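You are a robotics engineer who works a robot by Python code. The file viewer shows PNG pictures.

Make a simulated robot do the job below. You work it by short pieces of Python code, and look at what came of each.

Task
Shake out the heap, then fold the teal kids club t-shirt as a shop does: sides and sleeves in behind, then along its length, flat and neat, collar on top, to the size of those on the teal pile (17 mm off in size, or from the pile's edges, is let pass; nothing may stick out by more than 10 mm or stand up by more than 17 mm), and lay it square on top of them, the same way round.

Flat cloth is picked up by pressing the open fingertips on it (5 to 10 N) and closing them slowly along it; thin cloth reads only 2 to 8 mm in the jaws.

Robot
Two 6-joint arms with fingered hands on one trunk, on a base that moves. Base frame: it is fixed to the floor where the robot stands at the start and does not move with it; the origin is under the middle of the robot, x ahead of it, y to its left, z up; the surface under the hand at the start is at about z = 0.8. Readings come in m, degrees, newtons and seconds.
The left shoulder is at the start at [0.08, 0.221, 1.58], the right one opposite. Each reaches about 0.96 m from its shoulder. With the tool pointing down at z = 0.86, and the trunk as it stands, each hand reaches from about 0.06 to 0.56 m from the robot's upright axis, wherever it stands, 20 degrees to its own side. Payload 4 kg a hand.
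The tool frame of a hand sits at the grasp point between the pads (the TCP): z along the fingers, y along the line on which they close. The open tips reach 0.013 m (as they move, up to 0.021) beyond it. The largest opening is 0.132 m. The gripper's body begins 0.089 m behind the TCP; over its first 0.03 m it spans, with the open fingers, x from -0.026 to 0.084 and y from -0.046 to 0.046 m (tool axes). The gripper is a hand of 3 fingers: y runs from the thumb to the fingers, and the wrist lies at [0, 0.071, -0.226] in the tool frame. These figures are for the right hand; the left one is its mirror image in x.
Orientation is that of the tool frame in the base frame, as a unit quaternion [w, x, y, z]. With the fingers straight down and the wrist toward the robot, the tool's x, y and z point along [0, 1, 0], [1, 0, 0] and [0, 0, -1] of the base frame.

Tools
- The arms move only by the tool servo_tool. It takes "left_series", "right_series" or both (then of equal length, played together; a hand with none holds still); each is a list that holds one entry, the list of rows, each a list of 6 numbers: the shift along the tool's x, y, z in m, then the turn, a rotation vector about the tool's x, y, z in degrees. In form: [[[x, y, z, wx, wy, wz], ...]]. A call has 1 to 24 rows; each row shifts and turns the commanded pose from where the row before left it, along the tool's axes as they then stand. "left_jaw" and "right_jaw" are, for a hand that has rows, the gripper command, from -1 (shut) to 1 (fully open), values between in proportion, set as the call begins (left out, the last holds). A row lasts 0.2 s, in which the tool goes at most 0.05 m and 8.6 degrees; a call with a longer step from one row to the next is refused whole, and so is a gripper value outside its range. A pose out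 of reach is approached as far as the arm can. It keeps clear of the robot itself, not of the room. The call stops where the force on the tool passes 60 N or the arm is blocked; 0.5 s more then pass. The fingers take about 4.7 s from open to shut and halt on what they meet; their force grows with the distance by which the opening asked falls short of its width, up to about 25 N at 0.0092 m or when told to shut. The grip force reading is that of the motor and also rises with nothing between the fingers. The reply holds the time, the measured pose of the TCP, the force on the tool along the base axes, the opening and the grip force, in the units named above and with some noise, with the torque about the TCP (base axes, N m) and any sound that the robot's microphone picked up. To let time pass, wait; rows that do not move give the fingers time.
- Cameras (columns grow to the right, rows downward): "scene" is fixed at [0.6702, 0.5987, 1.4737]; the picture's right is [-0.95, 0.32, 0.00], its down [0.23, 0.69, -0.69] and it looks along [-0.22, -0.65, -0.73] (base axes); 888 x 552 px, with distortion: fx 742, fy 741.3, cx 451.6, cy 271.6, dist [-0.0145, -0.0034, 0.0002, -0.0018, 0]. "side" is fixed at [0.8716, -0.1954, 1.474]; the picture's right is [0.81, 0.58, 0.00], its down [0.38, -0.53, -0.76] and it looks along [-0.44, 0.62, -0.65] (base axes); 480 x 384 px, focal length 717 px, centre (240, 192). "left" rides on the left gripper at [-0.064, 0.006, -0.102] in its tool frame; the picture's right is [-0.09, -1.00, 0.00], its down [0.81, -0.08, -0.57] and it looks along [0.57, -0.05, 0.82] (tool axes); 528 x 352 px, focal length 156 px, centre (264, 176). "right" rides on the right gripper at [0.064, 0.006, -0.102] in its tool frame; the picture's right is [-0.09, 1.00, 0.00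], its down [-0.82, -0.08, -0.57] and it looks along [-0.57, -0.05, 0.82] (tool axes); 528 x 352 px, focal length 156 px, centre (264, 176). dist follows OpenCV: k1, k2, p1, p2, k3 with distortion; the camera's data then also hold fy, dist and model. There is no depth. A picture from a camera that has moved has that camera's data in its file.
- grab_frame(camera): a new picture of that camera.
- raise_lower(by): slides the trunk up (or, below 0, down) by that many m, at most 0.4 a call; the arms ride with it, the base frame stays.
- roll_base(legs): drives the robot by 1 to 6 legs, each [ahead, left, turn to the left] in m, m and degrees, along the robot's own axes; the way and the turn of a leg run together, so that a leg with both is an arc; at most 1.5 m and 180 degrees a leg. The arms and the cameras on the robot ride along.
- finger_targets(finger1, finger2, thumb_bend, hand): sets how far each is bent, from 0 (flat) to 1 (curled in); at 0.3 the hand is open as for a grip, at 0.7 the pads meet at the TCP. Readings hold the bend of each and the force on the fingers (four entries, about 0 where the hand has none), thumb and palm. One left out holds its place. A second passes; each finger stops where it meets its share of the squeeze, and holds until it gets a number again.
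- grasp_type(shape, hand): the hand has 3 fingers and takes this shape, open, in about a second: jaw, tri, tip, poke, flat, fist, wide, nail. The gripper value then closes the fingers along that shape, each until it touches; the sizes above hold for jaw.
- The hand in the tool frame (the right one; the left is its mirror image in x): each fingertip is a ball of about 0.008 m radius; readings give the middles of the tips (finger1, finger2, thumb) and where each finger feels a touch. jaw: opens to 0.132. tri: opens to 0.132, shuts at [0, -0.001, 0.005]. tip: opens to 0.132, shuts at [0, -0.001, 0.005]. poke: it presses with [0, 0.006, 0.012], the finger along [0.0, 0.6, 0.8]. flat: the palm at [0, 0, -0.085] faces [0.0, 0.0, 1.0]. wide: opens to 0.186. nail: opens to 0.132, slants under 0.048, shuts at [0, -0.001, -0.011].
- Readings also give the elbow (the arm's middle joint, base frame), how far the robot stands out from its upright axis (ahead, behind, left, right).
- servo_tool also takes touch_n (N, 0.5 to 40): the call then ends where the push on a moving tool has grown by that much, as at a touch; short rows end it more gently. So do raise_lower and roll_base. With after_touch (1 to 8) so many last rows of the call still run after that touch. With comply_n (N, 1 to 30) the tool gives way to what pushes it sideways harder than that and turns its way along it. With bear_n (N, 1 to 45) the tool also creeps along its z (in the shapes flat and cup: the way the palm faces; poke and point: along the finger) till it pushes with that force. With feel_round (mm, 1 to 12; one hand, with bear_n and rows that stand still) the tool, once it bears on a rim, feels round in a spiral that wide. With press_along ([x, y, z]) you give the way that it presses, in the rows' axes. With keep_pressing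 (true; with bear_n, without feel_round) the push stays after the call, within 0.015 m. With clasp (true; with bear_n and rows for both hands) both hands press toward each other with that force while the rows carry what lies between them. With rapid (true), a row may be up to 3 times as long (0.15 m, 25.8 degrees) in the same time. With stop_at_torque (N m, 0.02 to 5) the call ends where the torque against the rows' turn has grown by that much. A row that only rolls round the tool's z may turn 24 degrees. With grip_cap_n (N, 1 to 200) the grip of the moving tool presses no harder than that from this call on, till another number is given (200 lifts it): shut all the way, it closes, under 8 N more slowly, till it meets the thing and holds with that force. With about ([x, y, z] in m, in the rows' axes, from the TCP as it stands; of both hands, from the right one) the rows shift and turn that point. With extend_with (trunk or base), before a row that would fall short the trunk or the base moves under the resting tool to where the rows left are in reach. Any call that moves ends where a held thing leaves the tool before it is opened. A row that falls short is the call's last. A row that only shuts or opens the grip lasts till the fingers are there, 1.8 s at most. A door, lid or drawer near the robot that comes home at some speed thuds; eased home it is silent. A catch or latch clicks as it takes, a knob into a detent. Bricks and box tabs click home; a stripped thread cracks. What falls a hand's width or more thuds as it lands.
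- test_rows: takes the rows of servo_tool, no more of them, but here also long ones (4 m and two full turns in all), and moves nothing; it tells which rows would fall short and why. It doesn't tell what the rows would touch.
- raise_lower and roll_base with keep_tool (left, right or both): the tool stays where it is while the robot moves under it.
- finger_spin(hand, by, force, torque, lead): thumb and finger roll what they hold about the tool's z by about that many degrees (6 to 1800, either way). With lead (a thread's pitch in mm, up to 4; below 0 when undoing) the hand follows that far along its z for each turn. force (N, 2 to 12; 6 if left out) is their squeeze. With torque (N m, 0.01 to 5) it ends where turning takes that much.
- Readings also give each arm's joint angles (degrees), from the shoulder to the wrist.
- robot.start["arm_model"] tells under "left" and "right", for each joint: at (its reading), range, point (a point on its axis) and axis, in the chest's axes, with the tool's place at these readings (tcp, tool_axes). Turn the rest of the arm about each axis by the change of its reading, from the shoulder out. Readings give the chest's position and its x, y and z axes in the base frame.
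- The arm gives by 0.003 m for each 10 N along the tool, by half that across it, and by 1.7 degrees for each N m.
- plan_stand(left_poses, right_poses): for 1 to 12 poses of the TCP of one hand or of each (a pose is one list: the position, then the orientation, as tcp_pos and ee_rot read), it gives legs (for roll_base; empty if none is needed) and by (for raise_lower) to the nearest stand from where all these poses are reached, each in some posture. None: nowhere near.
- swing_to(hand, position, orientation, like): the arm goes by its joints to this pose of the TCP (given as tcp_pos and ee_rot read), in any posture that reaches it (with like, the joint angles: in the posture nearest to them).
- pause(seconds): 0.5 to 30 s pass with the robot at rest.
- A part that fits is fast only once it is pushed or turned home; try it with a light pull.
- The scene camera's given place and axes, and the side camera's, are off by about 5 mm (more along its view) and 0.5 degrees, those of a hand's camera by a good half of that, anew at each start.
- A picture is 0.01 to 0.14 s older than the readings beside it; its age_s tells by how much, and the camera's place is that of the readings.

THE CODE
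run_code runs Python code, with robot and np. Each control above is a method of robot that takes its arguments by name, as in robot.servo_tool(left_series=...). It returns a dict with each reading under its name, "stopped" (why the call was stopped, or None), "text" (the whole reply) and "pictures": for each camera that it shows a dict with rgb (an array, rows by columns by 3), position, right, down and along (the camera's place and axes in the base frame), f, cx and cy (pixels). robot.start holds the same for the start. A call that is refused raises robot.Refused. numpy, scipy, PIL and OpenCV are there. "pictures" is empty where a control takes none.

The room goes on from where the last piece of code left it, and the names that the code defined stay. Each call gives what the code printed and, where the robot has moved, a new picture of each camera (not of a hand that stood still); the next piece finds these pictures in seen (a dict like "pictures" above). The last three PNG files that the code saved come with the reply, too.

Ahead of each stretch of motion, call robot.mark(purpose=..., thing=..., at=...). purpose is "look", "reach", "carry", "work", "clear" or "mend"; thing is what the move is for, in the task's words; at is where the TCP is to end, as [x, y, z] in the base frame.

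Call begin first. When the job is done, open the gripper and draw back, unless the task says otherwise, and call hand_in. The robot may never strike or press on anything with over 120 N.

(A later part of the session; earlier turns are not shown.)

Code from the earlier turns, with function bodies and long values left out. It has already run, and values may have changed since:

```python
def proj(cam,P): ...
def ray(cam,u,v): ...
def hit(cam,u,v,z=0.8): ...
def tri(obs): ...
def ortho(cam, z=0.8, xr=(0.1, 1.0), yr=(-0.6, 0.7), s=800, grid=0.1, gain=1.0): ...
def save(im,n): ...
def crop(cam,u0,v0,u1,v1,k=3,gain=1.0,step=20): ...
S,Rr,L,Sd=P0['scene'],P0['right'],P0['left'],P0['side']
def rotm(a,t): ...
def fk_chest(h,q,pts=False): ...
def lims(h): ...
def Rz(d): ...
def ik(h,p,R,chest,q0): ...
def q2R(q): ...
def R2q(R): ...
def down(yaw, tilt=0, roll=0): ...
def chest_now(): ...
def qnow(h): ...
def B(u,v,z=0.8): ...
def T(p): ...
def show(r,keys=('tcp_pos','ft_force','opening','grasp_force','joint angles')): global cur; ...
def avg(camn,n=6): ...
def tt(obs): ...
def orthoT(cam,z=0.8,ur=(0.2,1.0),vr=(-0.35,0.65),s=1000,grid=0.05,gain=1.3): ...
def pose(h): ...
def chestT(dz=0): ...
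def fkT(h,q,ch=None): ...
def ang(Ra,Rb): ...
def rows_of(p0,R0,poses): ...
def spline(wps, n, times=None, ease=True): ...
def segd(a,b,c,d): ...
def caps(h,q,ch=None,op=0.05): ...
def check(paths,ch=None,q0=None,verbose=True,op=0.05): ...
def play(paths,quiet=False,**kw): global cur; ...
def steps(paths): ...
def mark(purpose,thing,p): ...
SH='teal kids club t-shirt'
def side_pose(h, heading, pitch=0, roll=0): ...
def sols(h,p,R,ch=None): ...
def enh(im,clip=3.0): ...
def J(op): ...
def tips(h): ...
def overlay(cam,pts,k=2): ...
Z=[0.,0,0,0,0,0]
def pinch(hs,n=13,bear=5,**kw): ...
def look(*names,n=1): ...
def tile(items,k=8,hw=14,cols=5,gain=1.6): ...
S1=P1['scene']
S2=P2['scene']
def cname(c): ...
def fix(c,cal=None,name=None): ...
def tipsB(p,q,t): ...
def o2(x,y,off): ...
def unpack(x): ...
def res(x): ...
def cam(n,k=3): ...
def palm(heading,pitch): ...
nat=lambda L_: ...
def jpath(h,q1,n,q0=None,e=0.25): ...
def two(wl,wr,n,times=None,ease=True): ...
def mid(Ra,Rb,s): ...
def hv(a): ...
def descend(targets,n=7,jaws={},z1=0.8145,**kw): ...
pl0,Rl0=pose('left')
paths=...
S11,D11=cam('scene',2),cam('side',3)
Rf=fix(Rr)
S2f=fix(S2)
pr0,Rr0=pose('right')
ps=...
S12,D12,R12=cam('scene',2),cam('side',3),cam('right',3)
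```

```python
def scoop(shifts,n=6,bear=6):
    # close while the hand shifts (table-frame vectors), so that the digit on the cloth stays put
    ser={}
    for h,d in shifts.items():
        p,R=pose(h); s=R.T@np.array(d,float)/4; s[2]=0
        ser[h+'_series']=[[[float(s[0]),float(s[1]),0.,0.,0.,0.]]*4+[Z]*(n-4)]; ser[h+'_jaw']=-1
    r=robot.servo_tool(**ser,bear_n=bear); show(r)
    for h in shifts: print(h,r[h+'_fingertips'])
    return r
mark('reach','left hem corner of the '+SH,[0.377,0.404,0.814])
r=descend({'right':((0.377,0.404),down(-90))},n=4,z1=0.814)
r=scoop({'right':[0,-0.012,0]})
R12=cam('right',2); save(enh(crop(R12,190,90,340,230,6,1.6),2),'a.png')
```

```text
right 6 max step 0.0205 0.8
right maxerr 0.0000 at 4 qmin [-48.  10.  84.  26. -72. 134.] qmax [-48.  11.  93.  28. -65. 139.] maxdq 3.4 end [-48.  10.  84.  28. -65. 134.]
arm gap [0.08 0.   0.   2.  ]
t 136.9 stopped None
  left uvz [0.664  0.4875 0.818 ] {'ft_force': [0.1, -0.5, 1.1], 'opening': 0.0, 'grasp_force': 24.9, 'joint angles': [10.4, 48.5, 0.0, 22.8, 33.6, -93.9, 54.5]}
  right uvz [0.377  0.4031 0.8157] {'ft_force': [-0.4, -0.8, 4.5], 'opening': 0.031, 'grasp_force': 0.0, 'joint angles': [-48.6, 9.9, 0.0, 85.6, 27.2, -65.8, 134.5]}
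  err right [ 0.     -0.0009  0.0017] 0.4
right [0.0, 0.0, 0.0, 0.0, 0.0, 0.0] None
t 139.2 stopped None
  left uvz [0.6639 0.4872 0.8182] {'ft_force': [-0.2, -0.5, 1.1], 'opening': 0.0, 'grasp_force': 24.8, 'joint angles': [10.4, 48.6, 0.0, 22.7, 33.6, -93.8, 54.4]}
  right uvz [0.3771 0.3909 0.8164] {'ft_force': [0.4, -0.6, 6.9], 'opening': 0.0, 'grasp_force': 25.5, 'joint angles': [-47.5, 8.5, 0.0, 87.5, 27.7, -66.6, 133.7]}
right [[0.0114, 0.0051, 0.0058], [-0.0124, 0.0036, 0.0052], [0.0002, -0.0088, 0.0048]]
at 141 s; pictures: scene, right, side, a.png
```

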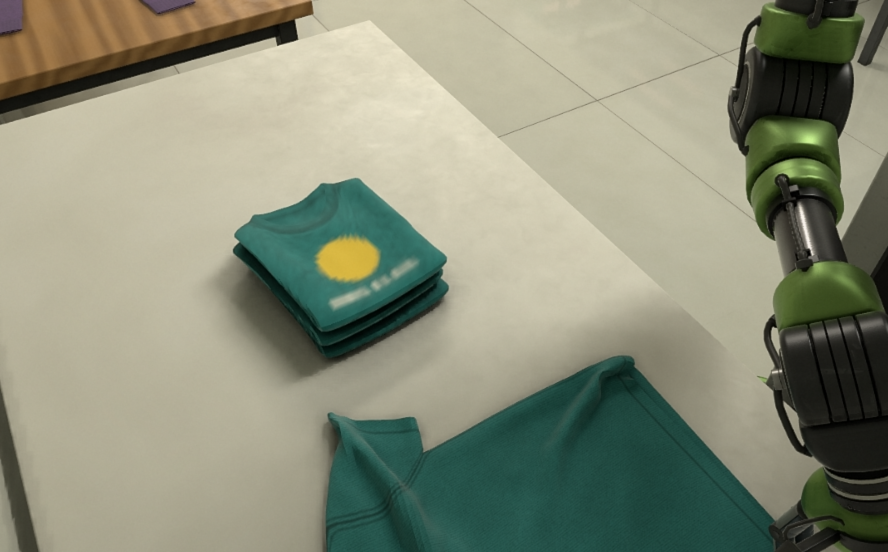

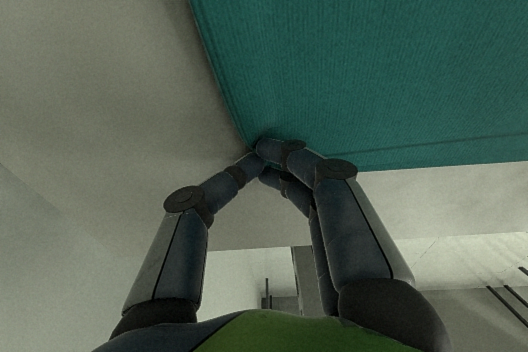

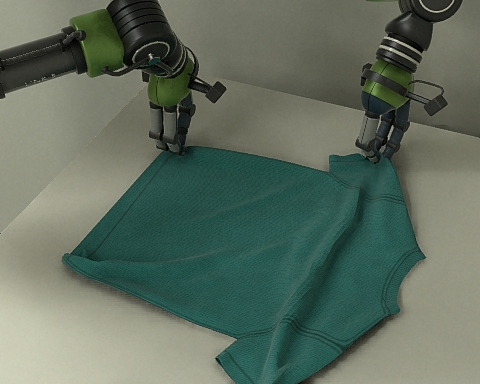

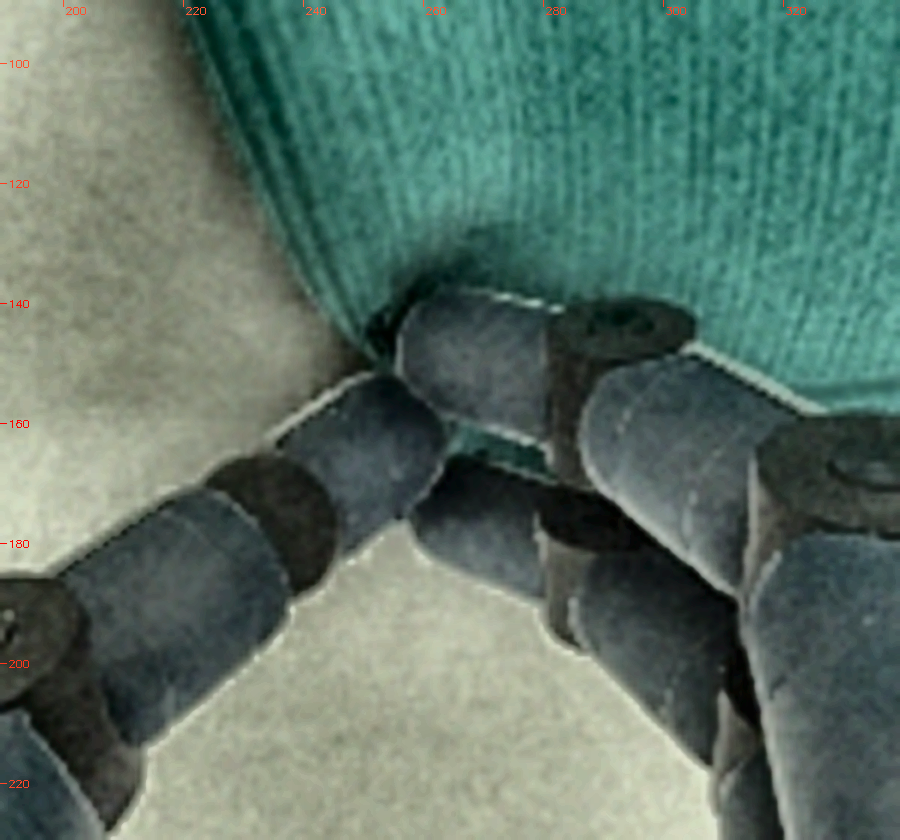

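```python
def foldpath(h,vm,n,R1=None,zend=0.822,hfac=0.9,du=0.0,zmin=0.0):
    p0,R0=pose(h); R1=R0 if R1 is None else R1; r=p0[1]-vm; out=[]
    for i in range(1,n+1):
        s=i/n; s=s-0.3*np.sin(2*np.pi*s)/(2*np.pi); th=np.pi*s
        z=p0[2]+(zend-p0[2])*s+max(abs(r)*hfac,zmin)*np.sin(th)*(1-0.15*np.abs(np.sin(2*th)))
        out.append((np.array([p0[0]+du*s,vm+r*np.cos(th),z]),mid(R0,R1,min(s,1))))
    return out
F={'left':foldpath('left',0.353,18,down(108),zend=0.825,hfac=0.85),'right':foldpath('right',0.352,18,zend=0.822,hfac=0.95)}
steps(F); Q=check(F,op=0)
mark('work','fold the left side and sleeve in',F['left'][-1][0])
r=play({h:v[:6] for h,v in F.items()})
R12=cam('right',2); save(enh(crop(R12,190,90,340,230,6,1.6),2),'a.png')
```

```text
left 18 max step 0.0319 2.74
right 18 max step 0.0095 0.0
left maxerr 0.0000 at 15 qmin [ -15.   34.   27.   34. -103.   58.] qmax [ 10.  47.  67.  41. -64. 112.] maxdq 8.1 end [-15.  36.  47.  37. -64. 112.]
right maxerr 0.0000 at 14 qmin [-47.   1.  87.  28. -75. 127.] qmax [-39.   9.  99.  31. -67. 134.] maxdq 1.8 end [-39.   1.  98.  31. -73. 127.]
arm gap [ 0.025 16.     1.     2.   ]
t 144.4 stopped None
  left uvz [0.6633 0.4342 0.8983] {'ft_force': [0.0, 0.2, 0.1], 'opening': 0.0, 'grasp_force': 25.3, 'joint angles': [5.9, 36.3, 0.0, 59.2, 39.8, -104.0, 81.6]}
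  right uvz [0.3769 0.3757 0.8397] {'ft_force': [-1.5, 5.4, -0.2], 'opening': 0.0, 'grasp_force': 24.7, 'joint angles': [-46.1, 6.8, 0.0, 93.5, 27.8, -71.3, 134.1]}
  err left [-0.0005 -0.0004  0.0007] 0.1
  err right [-0.0002  0.0001 -0.0034] 0.5
at 146 s; pictures: scene, right, left, side, a.png
```

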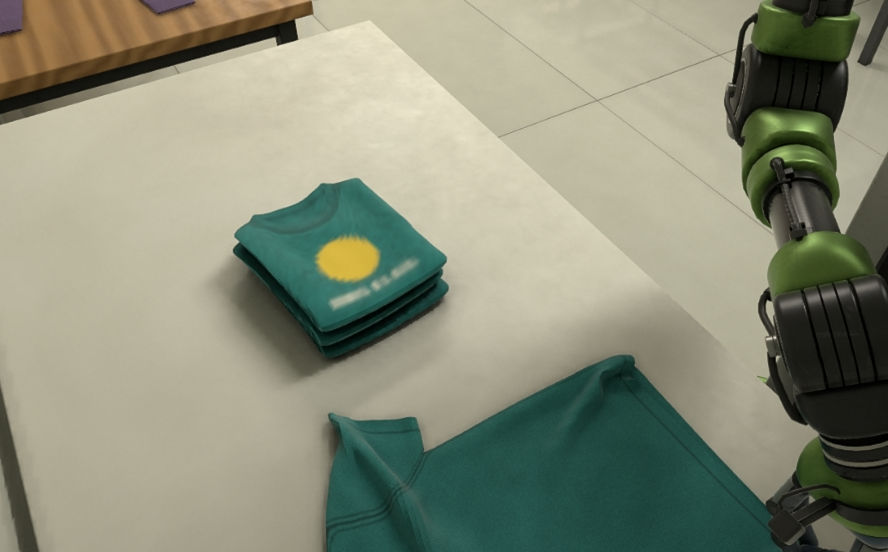

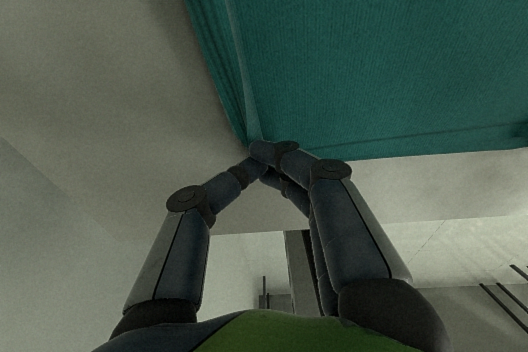

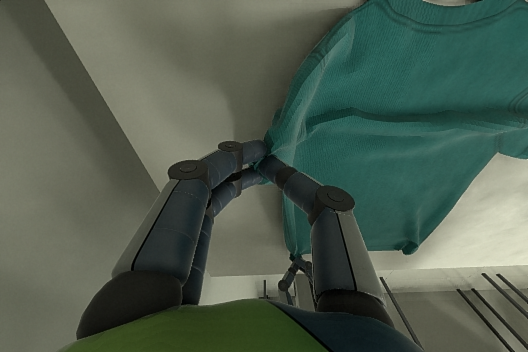

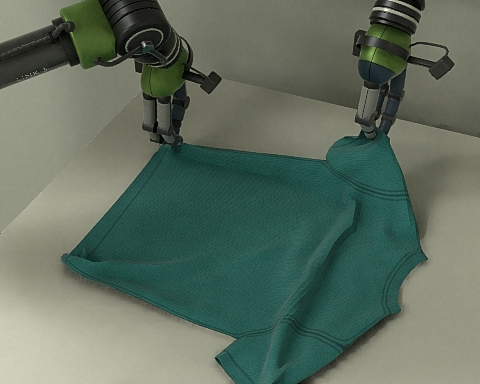

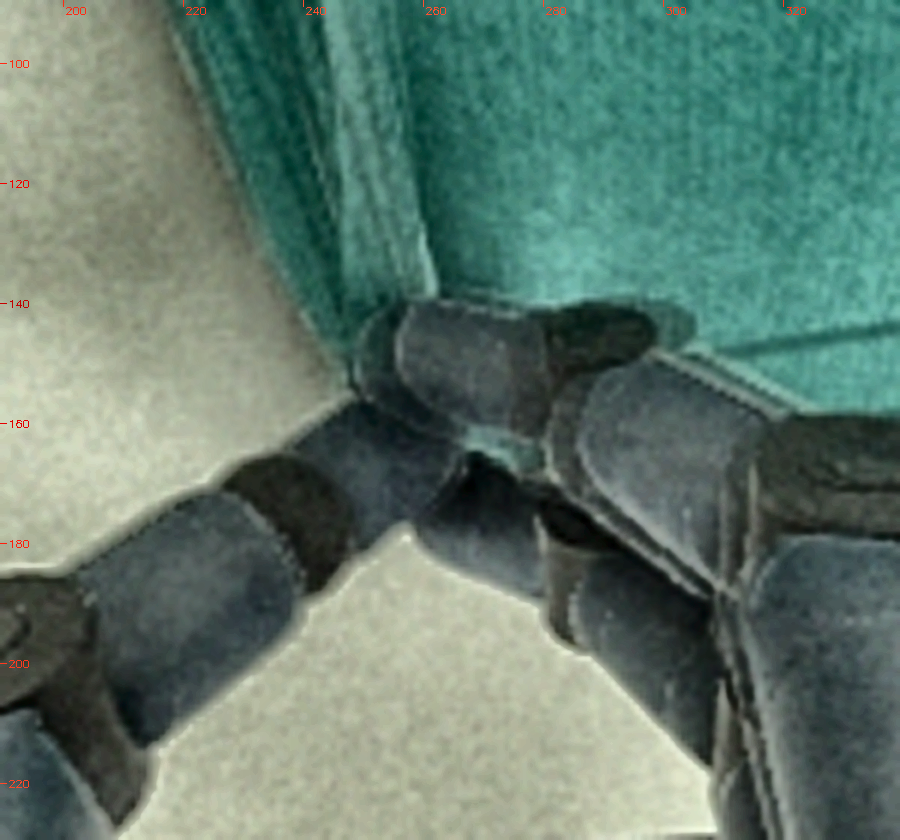

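```python
g=robot.grab_frame(camera='right'); print([k for k in g if k!='pictures'])
print(r['right_fingertips'],r['right_finger forces'],r['right_moment'],r.get('right_touch'))
R12=cam('right',1); D12=cam('side',2); save(np.hstack([enh(crop(R12,190,90,340,230,5,1.6),2),enh(crop(D12,120,90,220,190,7,1.6),2)]),'a.png')
pr0,Rr0=pose('right')
F2={'left':F['left'][6:],'right':[(p,mid(Rr0,down(-90,-25),min(1,(i+1)/10))) for i,(p,R) in enumerate(F['right'][6:])]}
steps(F2); Q=check(F2,op=0)
```

```text
['stopped', 'text', 'taken']
[[0.0116, 0.0044, 0.0048], [-0.0124, 0.0038, 0.0039], [0.0, -0.0052, 0.0042]] [0.0, 0.0, 0.0, 0.0, 0.0, 0.1] [-0.17, -0.05, -0.05] None
left 12 max step 0.0319 2.74
right 12 max step 0.0107 2.51
left maxerr 0.0000 at 9 qmin [ -15.   34.   47.   37. -103.   87.] qmax [  4.  36.  67.  41. -64. 112.] maxdq 5.9 end [-15.  36.  47.  37. -64. 112.]
right maxerr 0.0000 at 9 qmin [-44.  -7.  96.  31. -71. 103.] qmax [-28.   6. 101.  62. -65. 132.] maxdq 3.7 end [-28.  -7.  97.  62. -65. 103.]
arm gap [0.067 0.    0.    2.   ]
at 146 s; pictures: a.png
```

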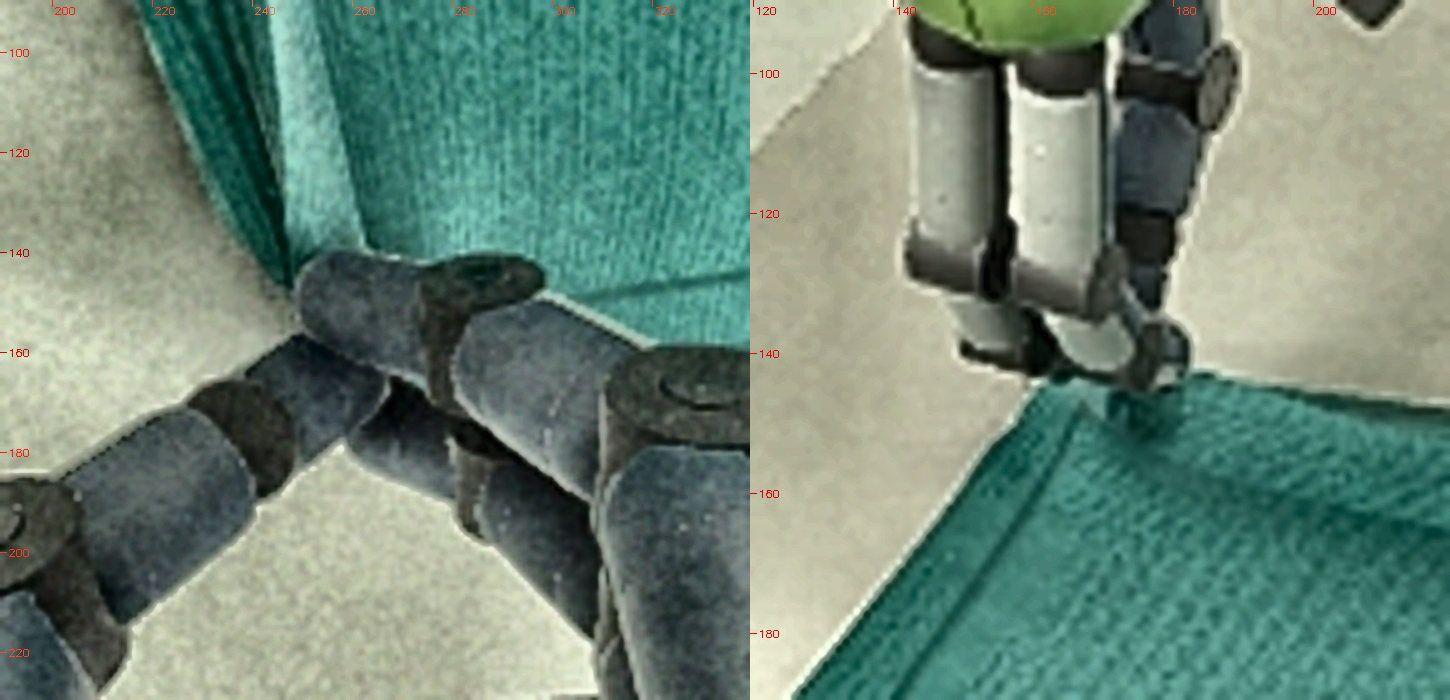

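```python
r=play(F2)
def views(n=2,ur=(0.25,0.85),vr=(0.0,0.55),z=0.808):
    global Sv,Dv
    Sv,Dv=cam('scene',n),cam('side',n)
    s=int(650/(vr[1]-vr[0]))
    save(np.hstack([orthoT(Sv,z,ur,vr,s),orthoT(Dv,z,ur,vr,s,gain=1.6)]),'a.png')
views()
```

```text
t 150.0 stopped None
  left uvz [0.664  0.2191 0.825 ] {'ft_force': [0.3, -0.3, 1.1], 'opening': 0.0, 'grasp_force': 25.1, 'joint angles': [-15.5, 34.9, 0.0, 49.3, 36.5, -65.0, 112.6]}
  right uvz [0.3771 0.3133 0.8217] {'ft_force': [1.1, -0.1, 0.4], 'opening': 0.0, 'grasp_force': 24.3, 'joint angles': [-28.0, -7.2, 0.0, 97.5, 61.8, -64.4, 103.4]}
  err left [0.0002 0.0003 0.    ] 0.3
  err right [-0.      0.0002 -0.0003] 0.3
at 150 s; pictures: scene, right, left, side, a.png
```

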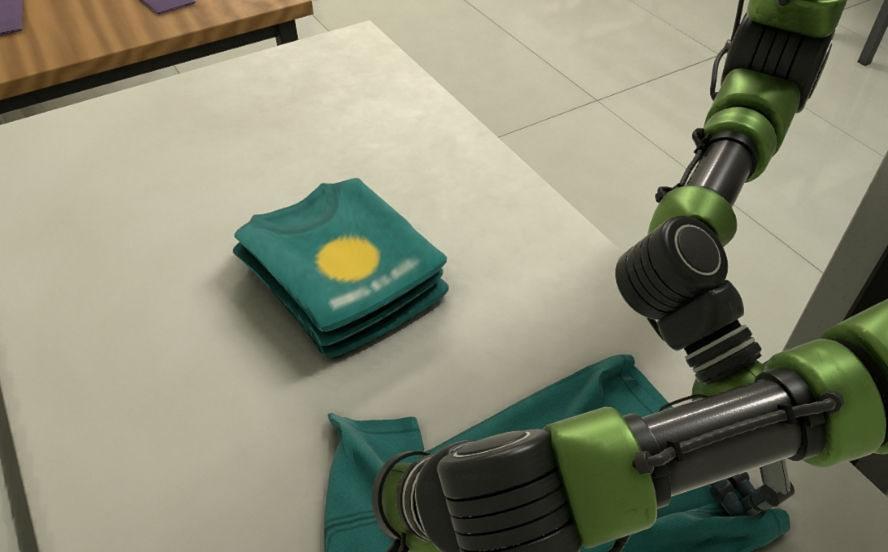

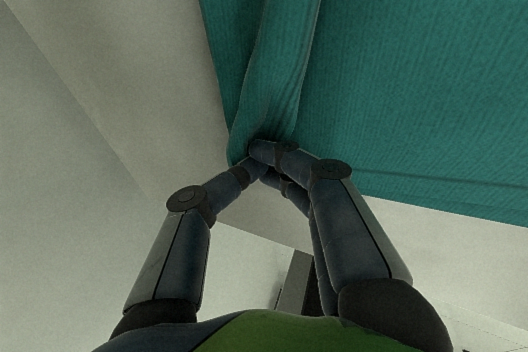

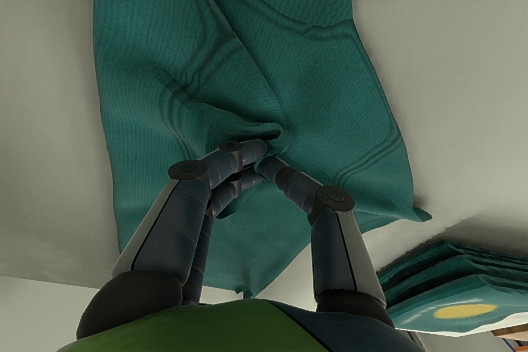

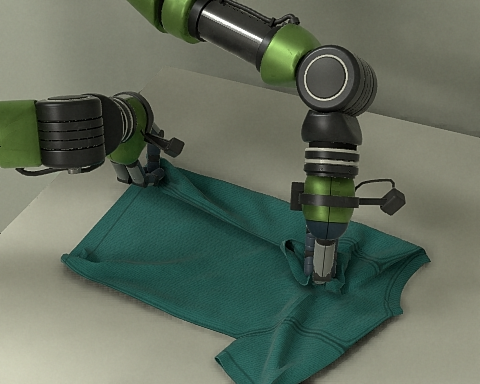

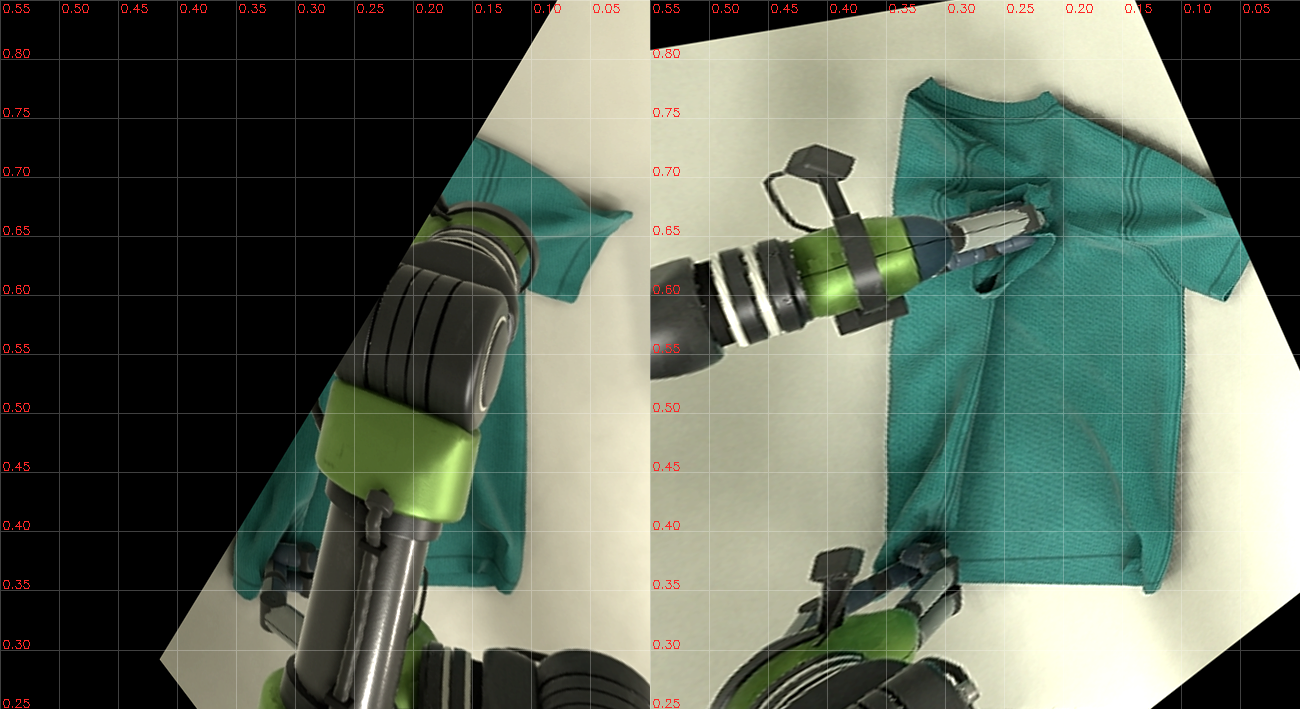

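```python
L13,R13=cam('left',3),cam('right',3)
save(np.hstack([orthoT(L13,0.808,(0.34,0.80),(0.18,0.40),2000,0.02,1.7),orthoT(R13,0.808,(0.34,0.80),(0.18,0.40),2000,0.02,1.7),orthoT(Dv,0.808,(0.34,0.80),(0.18,0.40),2000,0.02,1.7)]),'a.png')
save(enh(crop(Dv,140,150,440,330,4,1.7),2),'b.png')
```

```text
at 150 s; pictures: a.png, b.png
```

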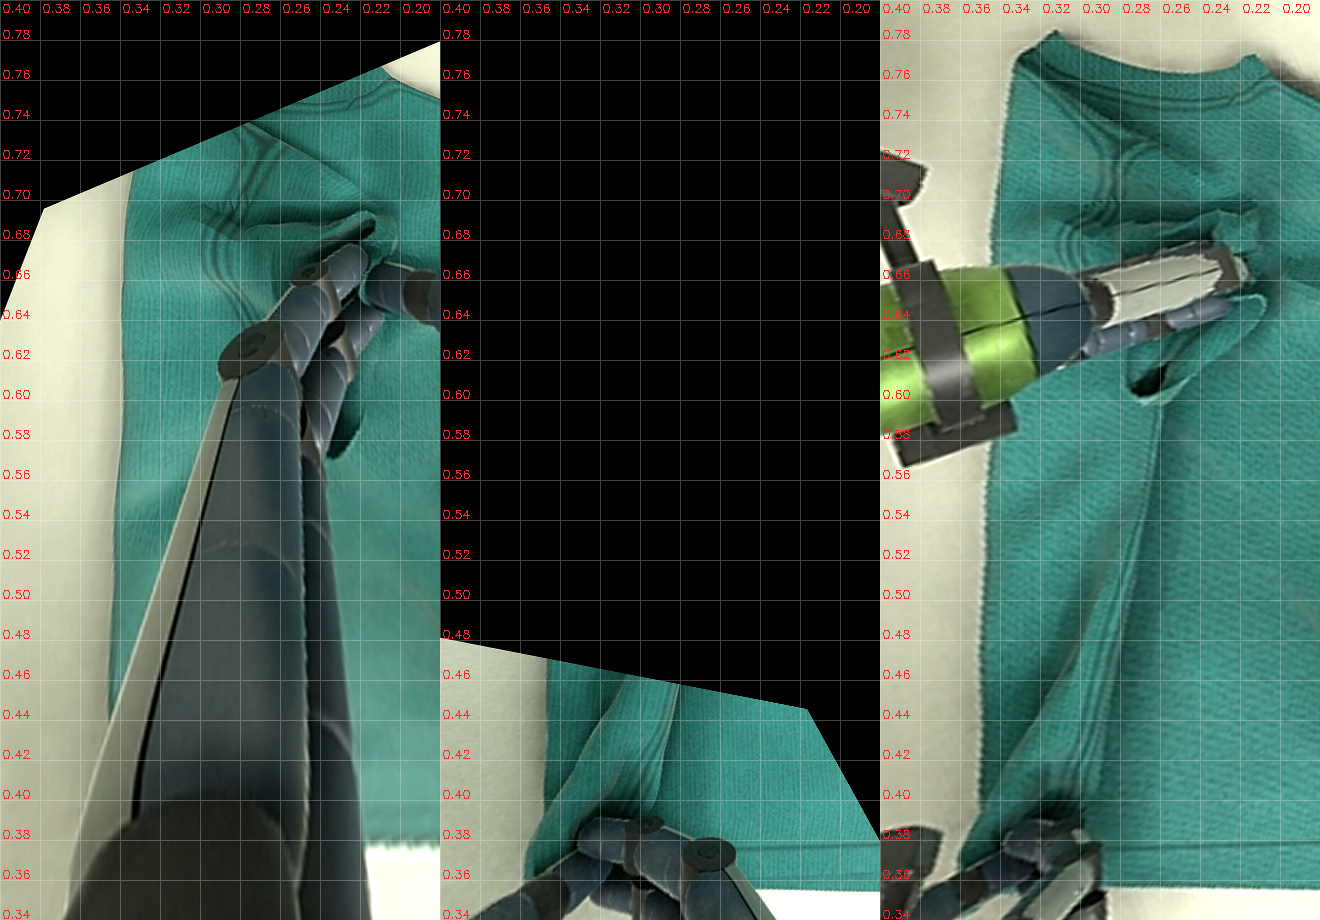

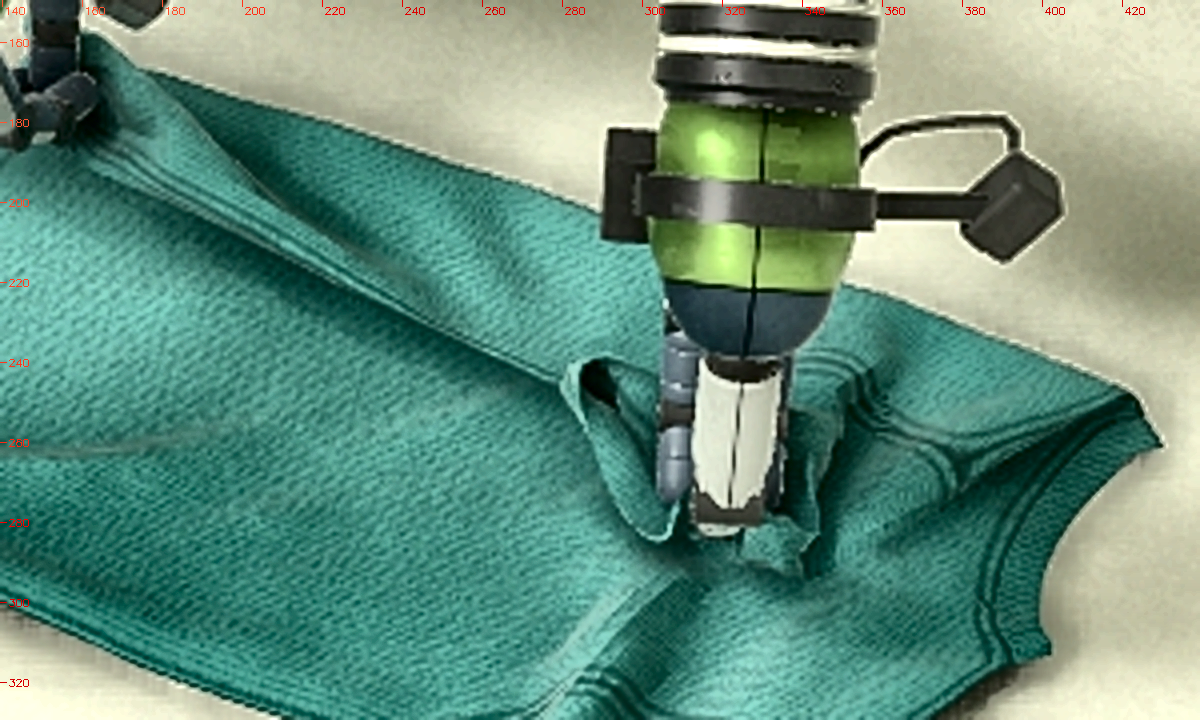

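```python
pl0,Rl0=pose('left'); pr0,Rr0=pose('right')
wl=[(pl0,Rl0),(np.array([0.664,0.265,0.875]),down(104)),(np.array([0.664,0.345,0.905]),down(98)),(np.array([0.664,0.30,0.885]),down(100)),(np.array([0.662,0.258,0.848]),down(104)),(np.array([0.661,0.246,0.826]),down(105))]
wr=[(pr0,Rr0),(pr0+[0,0,0.003],Rr0),(pr0+[0,0,0.005],Rr0),(pr0+[0,-0.002,0.004],Rr0),(pr0+[0,-0.005,0.002],Rr0),(pr0+[0,-0.006,0],Rr0)]
paths=two(wl,wr,16,times=[0,3,6.5,9,12,14]); steps(paths); Q=check(paths,op=0)
mark('mend','fold the left side and sleeve in',wl[-1][0])
r=play(paths)
views(); L13=cam('left',3)
save(np.hstack([orthoT(L13,0.808,(0.34,0.80),(0.18,0.40),2000,0.02,1.7),orthoT(Dv,0.808,(0.34,0.80),(0.18,0.40),2000,0.02,1.7)]),'a.png')
```

```text
left 16 max step 0.0334 1.93
right 16 max step 0.0013 0.0
left maxerr 0.0000 at 7 qmin [-15.  32.  50.  37. -90. 104.] qmax [ -3.  35.  66.  39. -67. 112.] maxdq 4.7 end [-13.  34.  50.  38. -69. 108.]
right maxerr 0.0000 at 5 qmin [-28.  -7.  97.  62. -66. 103.] qmax [-27.  -7.  98.  62. -65. 104.] maxdq 0.8 end [-27.  -7.  97.  62. -65. 103.]
arm gap [0.099 0.    1.    2.   ]
t 153.8 stopped None
  left uvz [0.6607 0.2458 0.8255] {'ft_force': [0.4, 0.4, 0.8], 'opening': 0.0, 'grasp_force': 25.3, 'joint angles': [-12.9, 33.0, 0.0, 52.6, 37.4, -69.0, 109.0]}
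  right uvz [0.3768 0.3075 0.8222] {'ft_force': [0.8, 0.7, 0.4], 'opening': 0.0, 'grasp_force': 25.1, 'joint angles': [-27.1, -7.7, 0.0, 98.0, 62.0, -65.2, 103.0]}
  err left [-0.0003 -0.0002 -0.0005] 0.3
  err right [-0.0003  0.0002  0.0005] 0.0
at 154 s; pictures: scene, right, left, side, a.png
```

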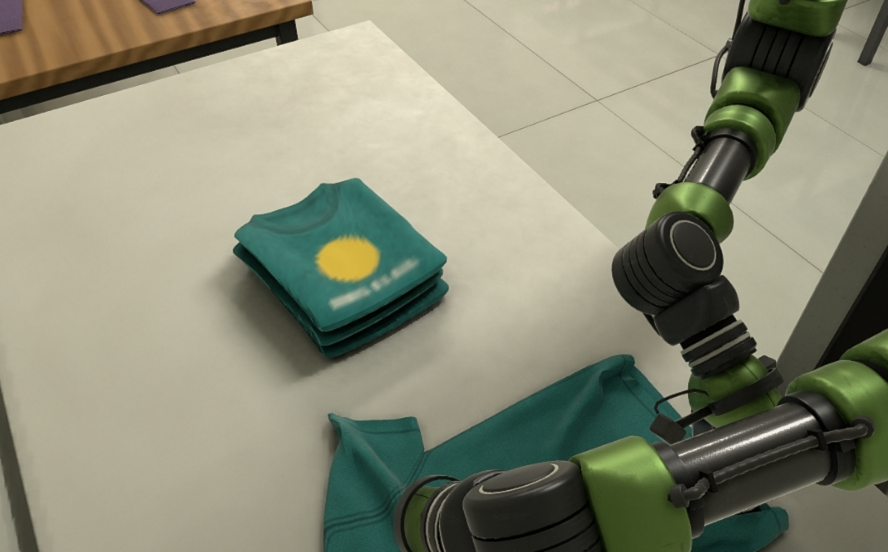

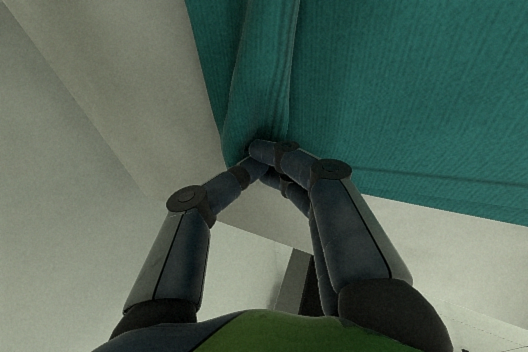

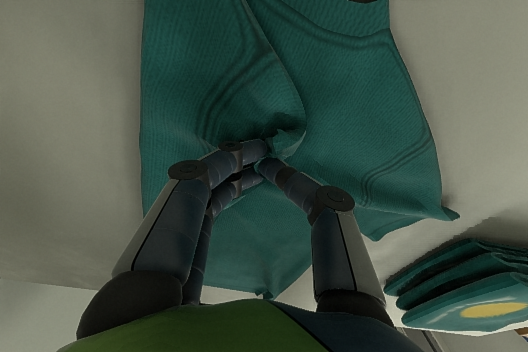

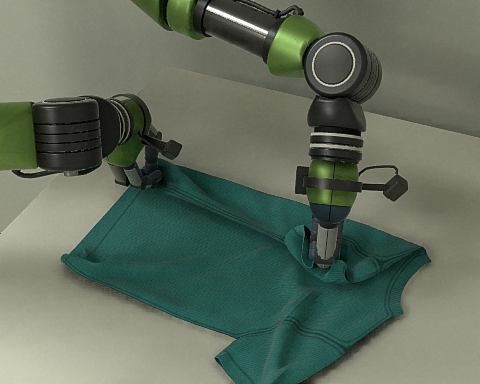

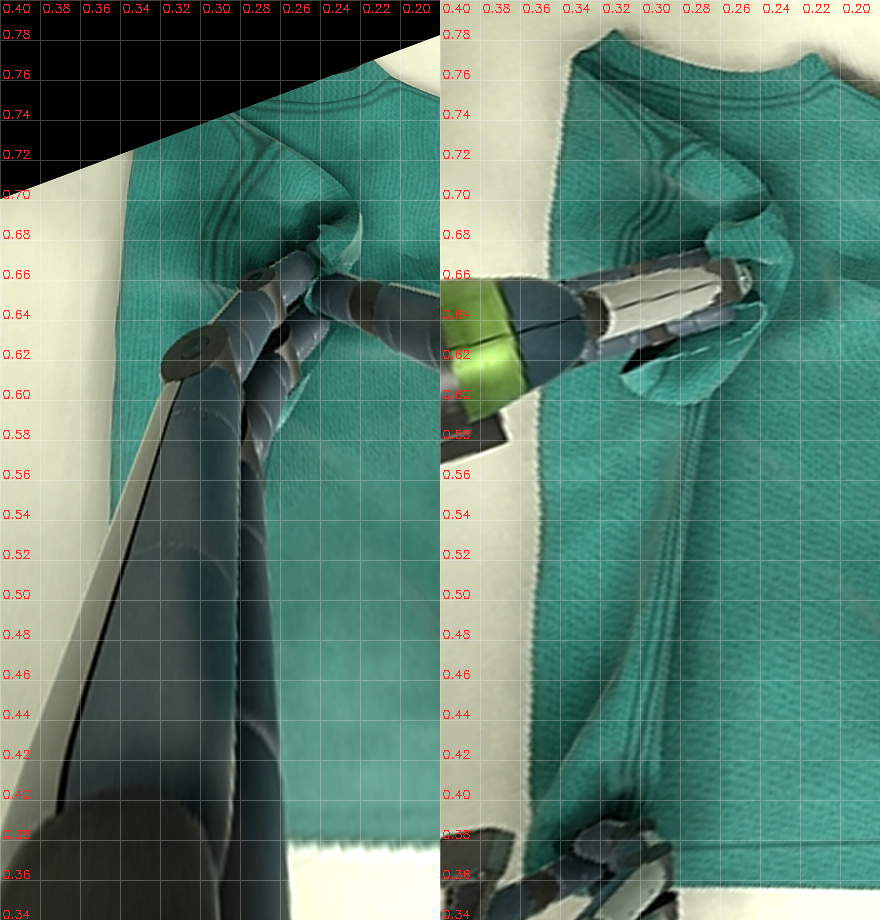

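```python
pl0,Rl0=pose('left'); pr0,Rr0=pose('right')
out=spline([(pl0,Rl0),(np.array([0.662,0.30,0.885]),down(98)),(np.array([0.663,0.38,0.91]),down(92,0,-5)),(np.array([0.663,0.452,0.875]),down(88,0,-8))],10)
back=[]
for i in range(1,15):
    s=i/14; s=s-0.3*np.sin(2*np.pi*s)/(2*np.pi); th=np.radians(30+150*s); rad=0.116+(0.108-0.116)*s
    back.append((np.array([0.663,0.352+rad*np.cos(th),0.817+0.009*s+rad*np.sin(th)*(1-0.12*np.sin(np.pi*s))]),down(88+12*s,32*s,-8-8*s)))
paths={'left':out+back,'right':[(pr0+[0,-0.007*np.clip((i-15)/8,0,1),0],Rr0) for i in range(24)]}
steps(paths); Q=check(paths,op=0)
```

```text
left 24 max step 0.0333 3.17
right 24 max step 0.0009 0.0
left maxerr 0.0000 at 17 qmin [-26.  27.  42.   0. -96.  80.] qmax [  8.  38.  78.  41. -66. 116.] maxdq 6.0 end [-26.  38.  42.   0. -66. 116.]
right maxerr 0.0000 at 20 qmin [-27.  -7.  97.  62. -66. 102.] qmax [-26.  -7.  98.  62. -65. 103.] maxdq 0.8 end [-26.  -7.  98.  62. -66. 102.]
arm gap [ 0.063 23.     1.     2.   ]
at 154 s; pictures: none, as the robot has not moved
```

```python
mark('mend','fold the left side and sleeve in',back[-1][0])
r=play(paths)
views(); L13=cam('left',3)
save(np.hstack([orthoT(L13,0.808,(0.34,0.80),(0.18,0.40),2000,0.02,1.7),orthoT(Dv,0.808,(0.34,0.80),(0.18,0.40),2000,0.02,1.7)]),'a.png')
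```

```text
t 159.0 stopped None
  left uvz [0.6636 0.2435 0.826 ] {'ft_force': [0.4, -0.2, 0.9], 'opening': 0.0, 'grasp_force': 25.3, 'joint angles': [-26.3, 37.1, 0.0, 45.0, 0.3, -66.6, 116.3]}
  right uvz [0.3772 0.3001 0.8216] {'ft_force': [0.4, 0.2, 0.7], 'opening': 0.0, 'grasp_force': 25.0, 'joint angles': [-26.0, -8.1, 0.0, 98.3, 62.3, -66.2, 102.3]}
  err left [ 0.0006 -0.0005  0.    ] 0.3
  err right [ 0.0004 -0.0005 -0.0006] 0.0
at 159 s; pictures: scene, right, left, side, a.png
```

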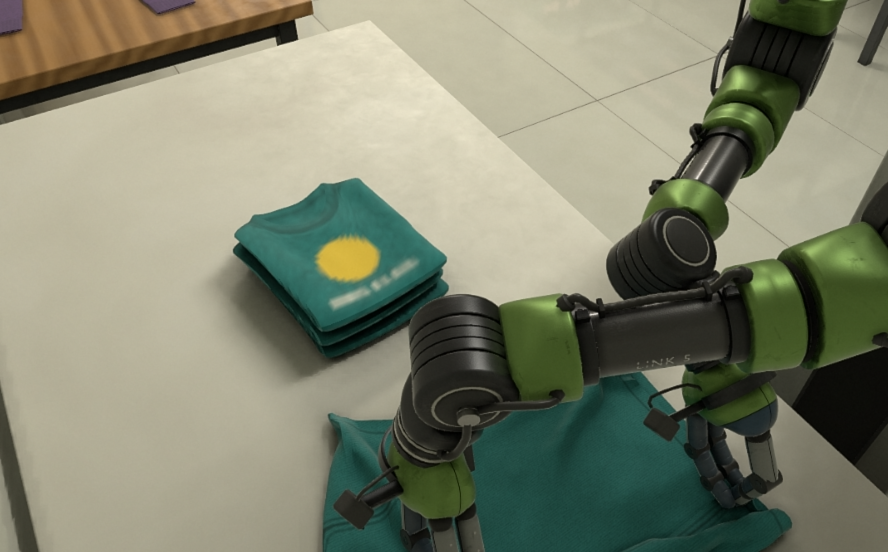

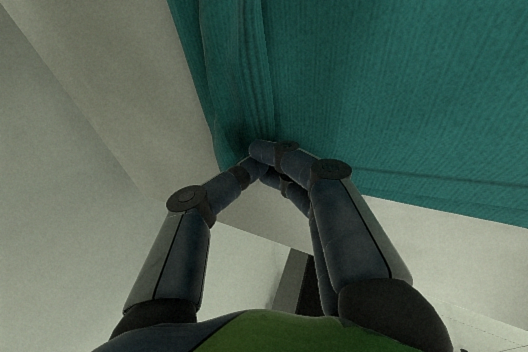

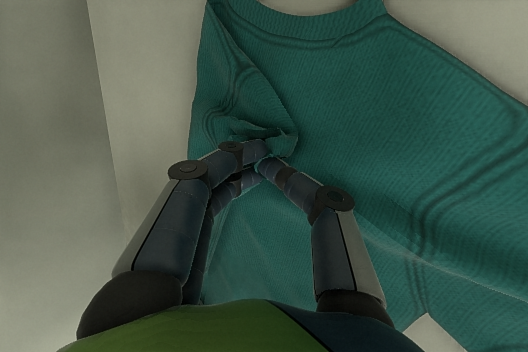

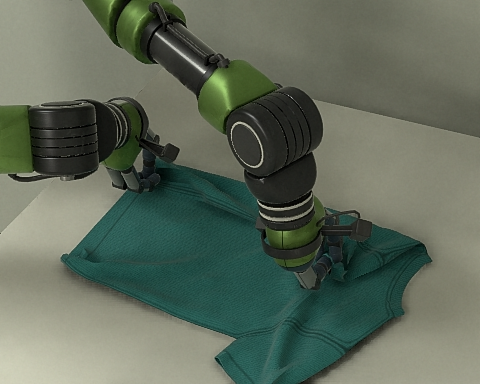

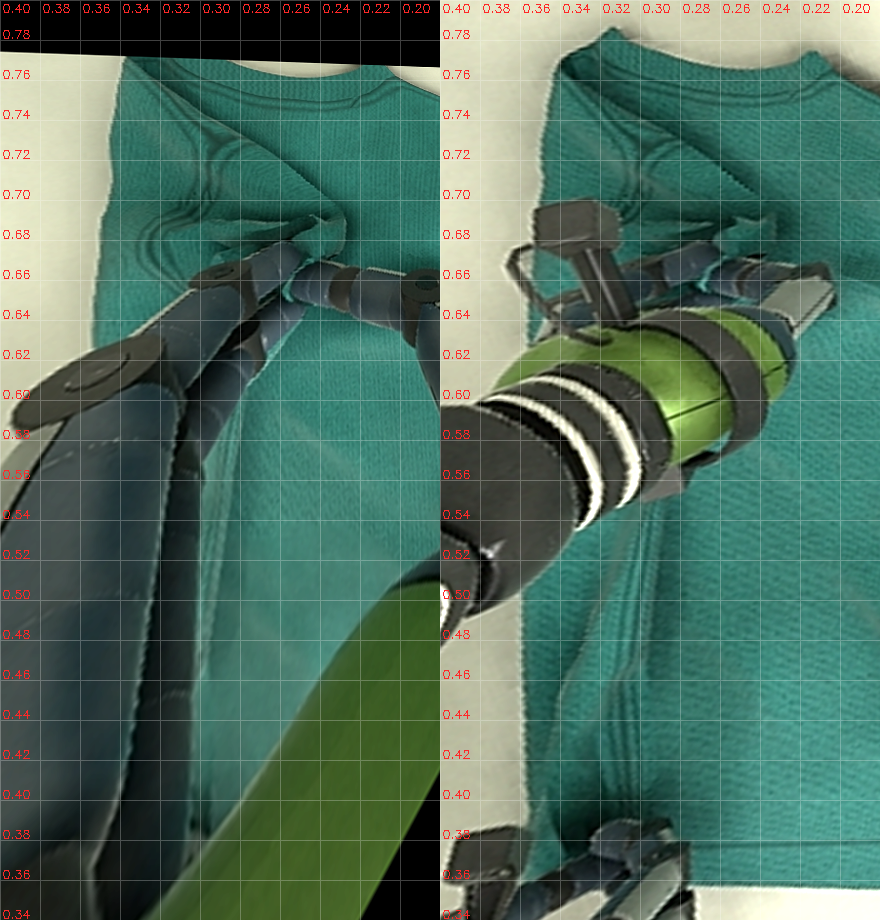

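```python
R13=cam('right',3)
save(np.hstack([orthoT(c,0.81,(0.32,0.52),(0.24,0.40),2700,0.02,1.7) for c in (Sv,R13,Dv)]),'a.png')
save(np.hstack([enh(crop(Sv,670,450,810,552,5,1.6),2),enh(crop(R13,160,60,300,196,4,1.6),2)[:510]]),'b.png')
```

```text
at 159 s; pictures: a.png, b.png
```

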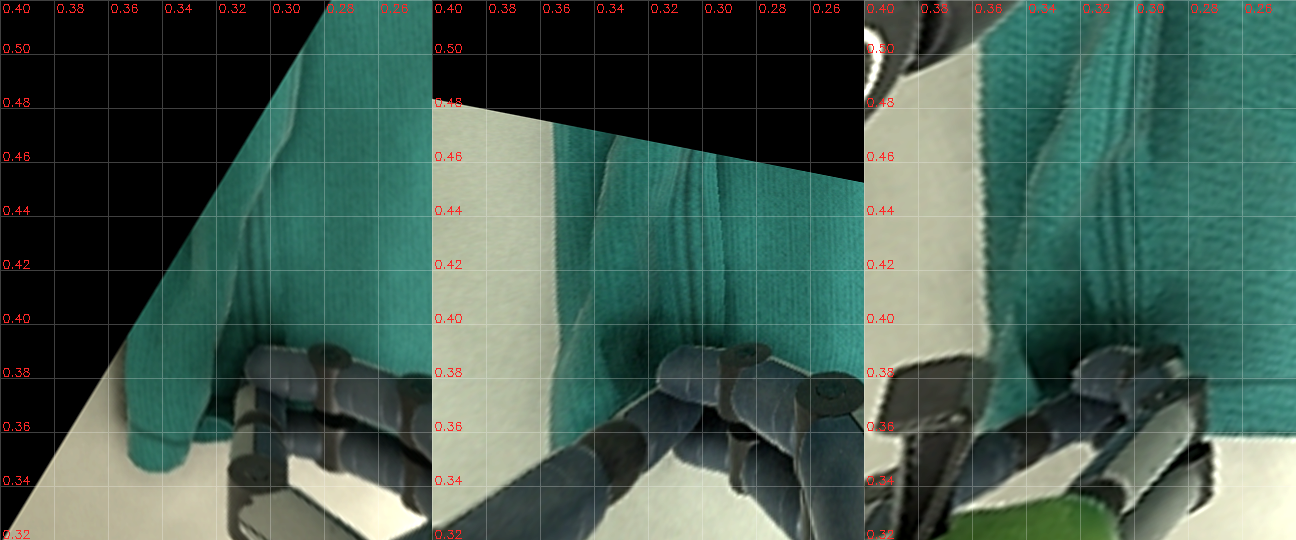

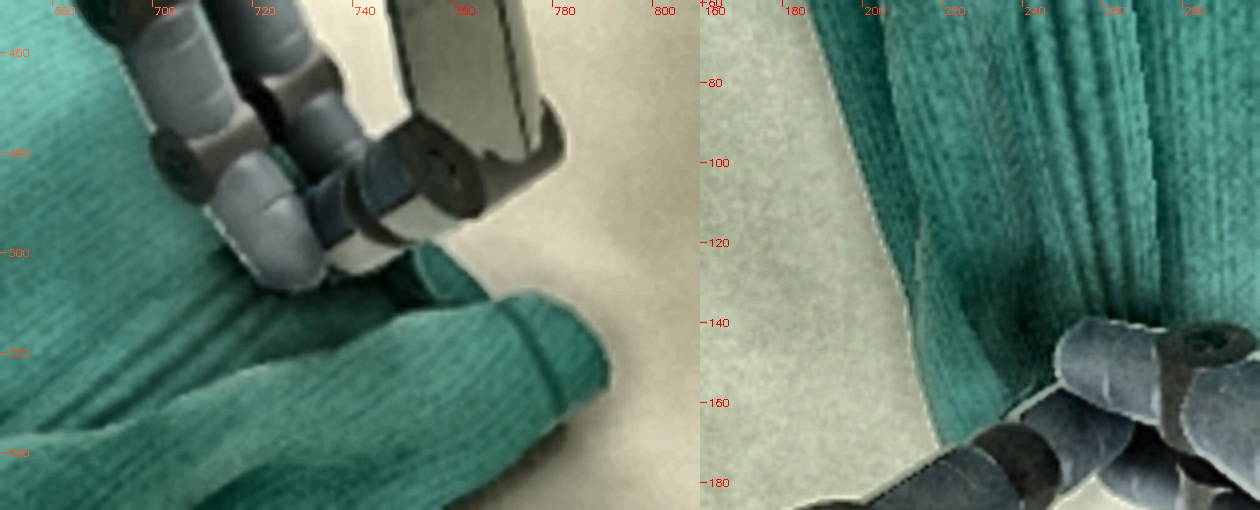

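```python
pl0,Rl0=pose('left'); pr0,Rr0=pose('right')
paths=two([(pl0,Rl0),(pl0+[0,-0.003,-0.001],Rl0)],[(pr0,Rr0),(pr0+[-0.001,-0.01,0.003],Rr0),(pr0+[-0.002,-0.019,0.0],Rr0)],5)
Q=check(paths,op=0)
mark('work','fold the left side and sleeve in',paths['right'][-1][0])
r=play(paths)
views(); R13=cam('right',3)
save(np.hstack([orthoT(c,0.81,(0.32,0.52),(0.24,0.40),2700,0.02,1.7) for c in (Sv,R13,Dv)]),'b.png')
```

```text
left maxerr 0.0000 at 2 qmin [-26.  38.  42.   0. -65. 116.] qmax [-26.  39.  43.   1. -65. 116.] maxdq 2.4 end [-26.  39.  42.   0. -65. 116.]
right maxerr 0.0000 at 3 qmin [-25.  -9.  98.  62. -69. 101.] qmax [-23.  -8.  99.  63. -67. 102.] maxdq 0.8 end [-23.  -9.  99.  63. -69. 101.]
arm gap [0.063 0.    1.    2.   ]
t 160.7 stopped None
  left uvz [0.6636 0.241  0.8253] {'ft_force': [0.2, -0.7, -0.1], 'opening': 0.0, 'grasp_force': 25.2, 'joint angles': [-26.5, 37.3, 0.0, 44.4, 0.4, -66.2, 116.4]}
  right uvz [0.3749 0.2809 0.822 ] {'ft_force': [0.7, 0.7, 0.4], 'opening': 0.0, 'grasp_force': 24.7, 'joint angles': [-23.0, -9.6, 0.0, 99.8, 62.9, -68.8, 100.8]}
  err left [-0.      0.0005  0.0003] 0.1
  err right [-0.0003 -0.0001  0.0004] 0.1
at 161 s; pictures: scene, right, side, a.png, b.png
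```

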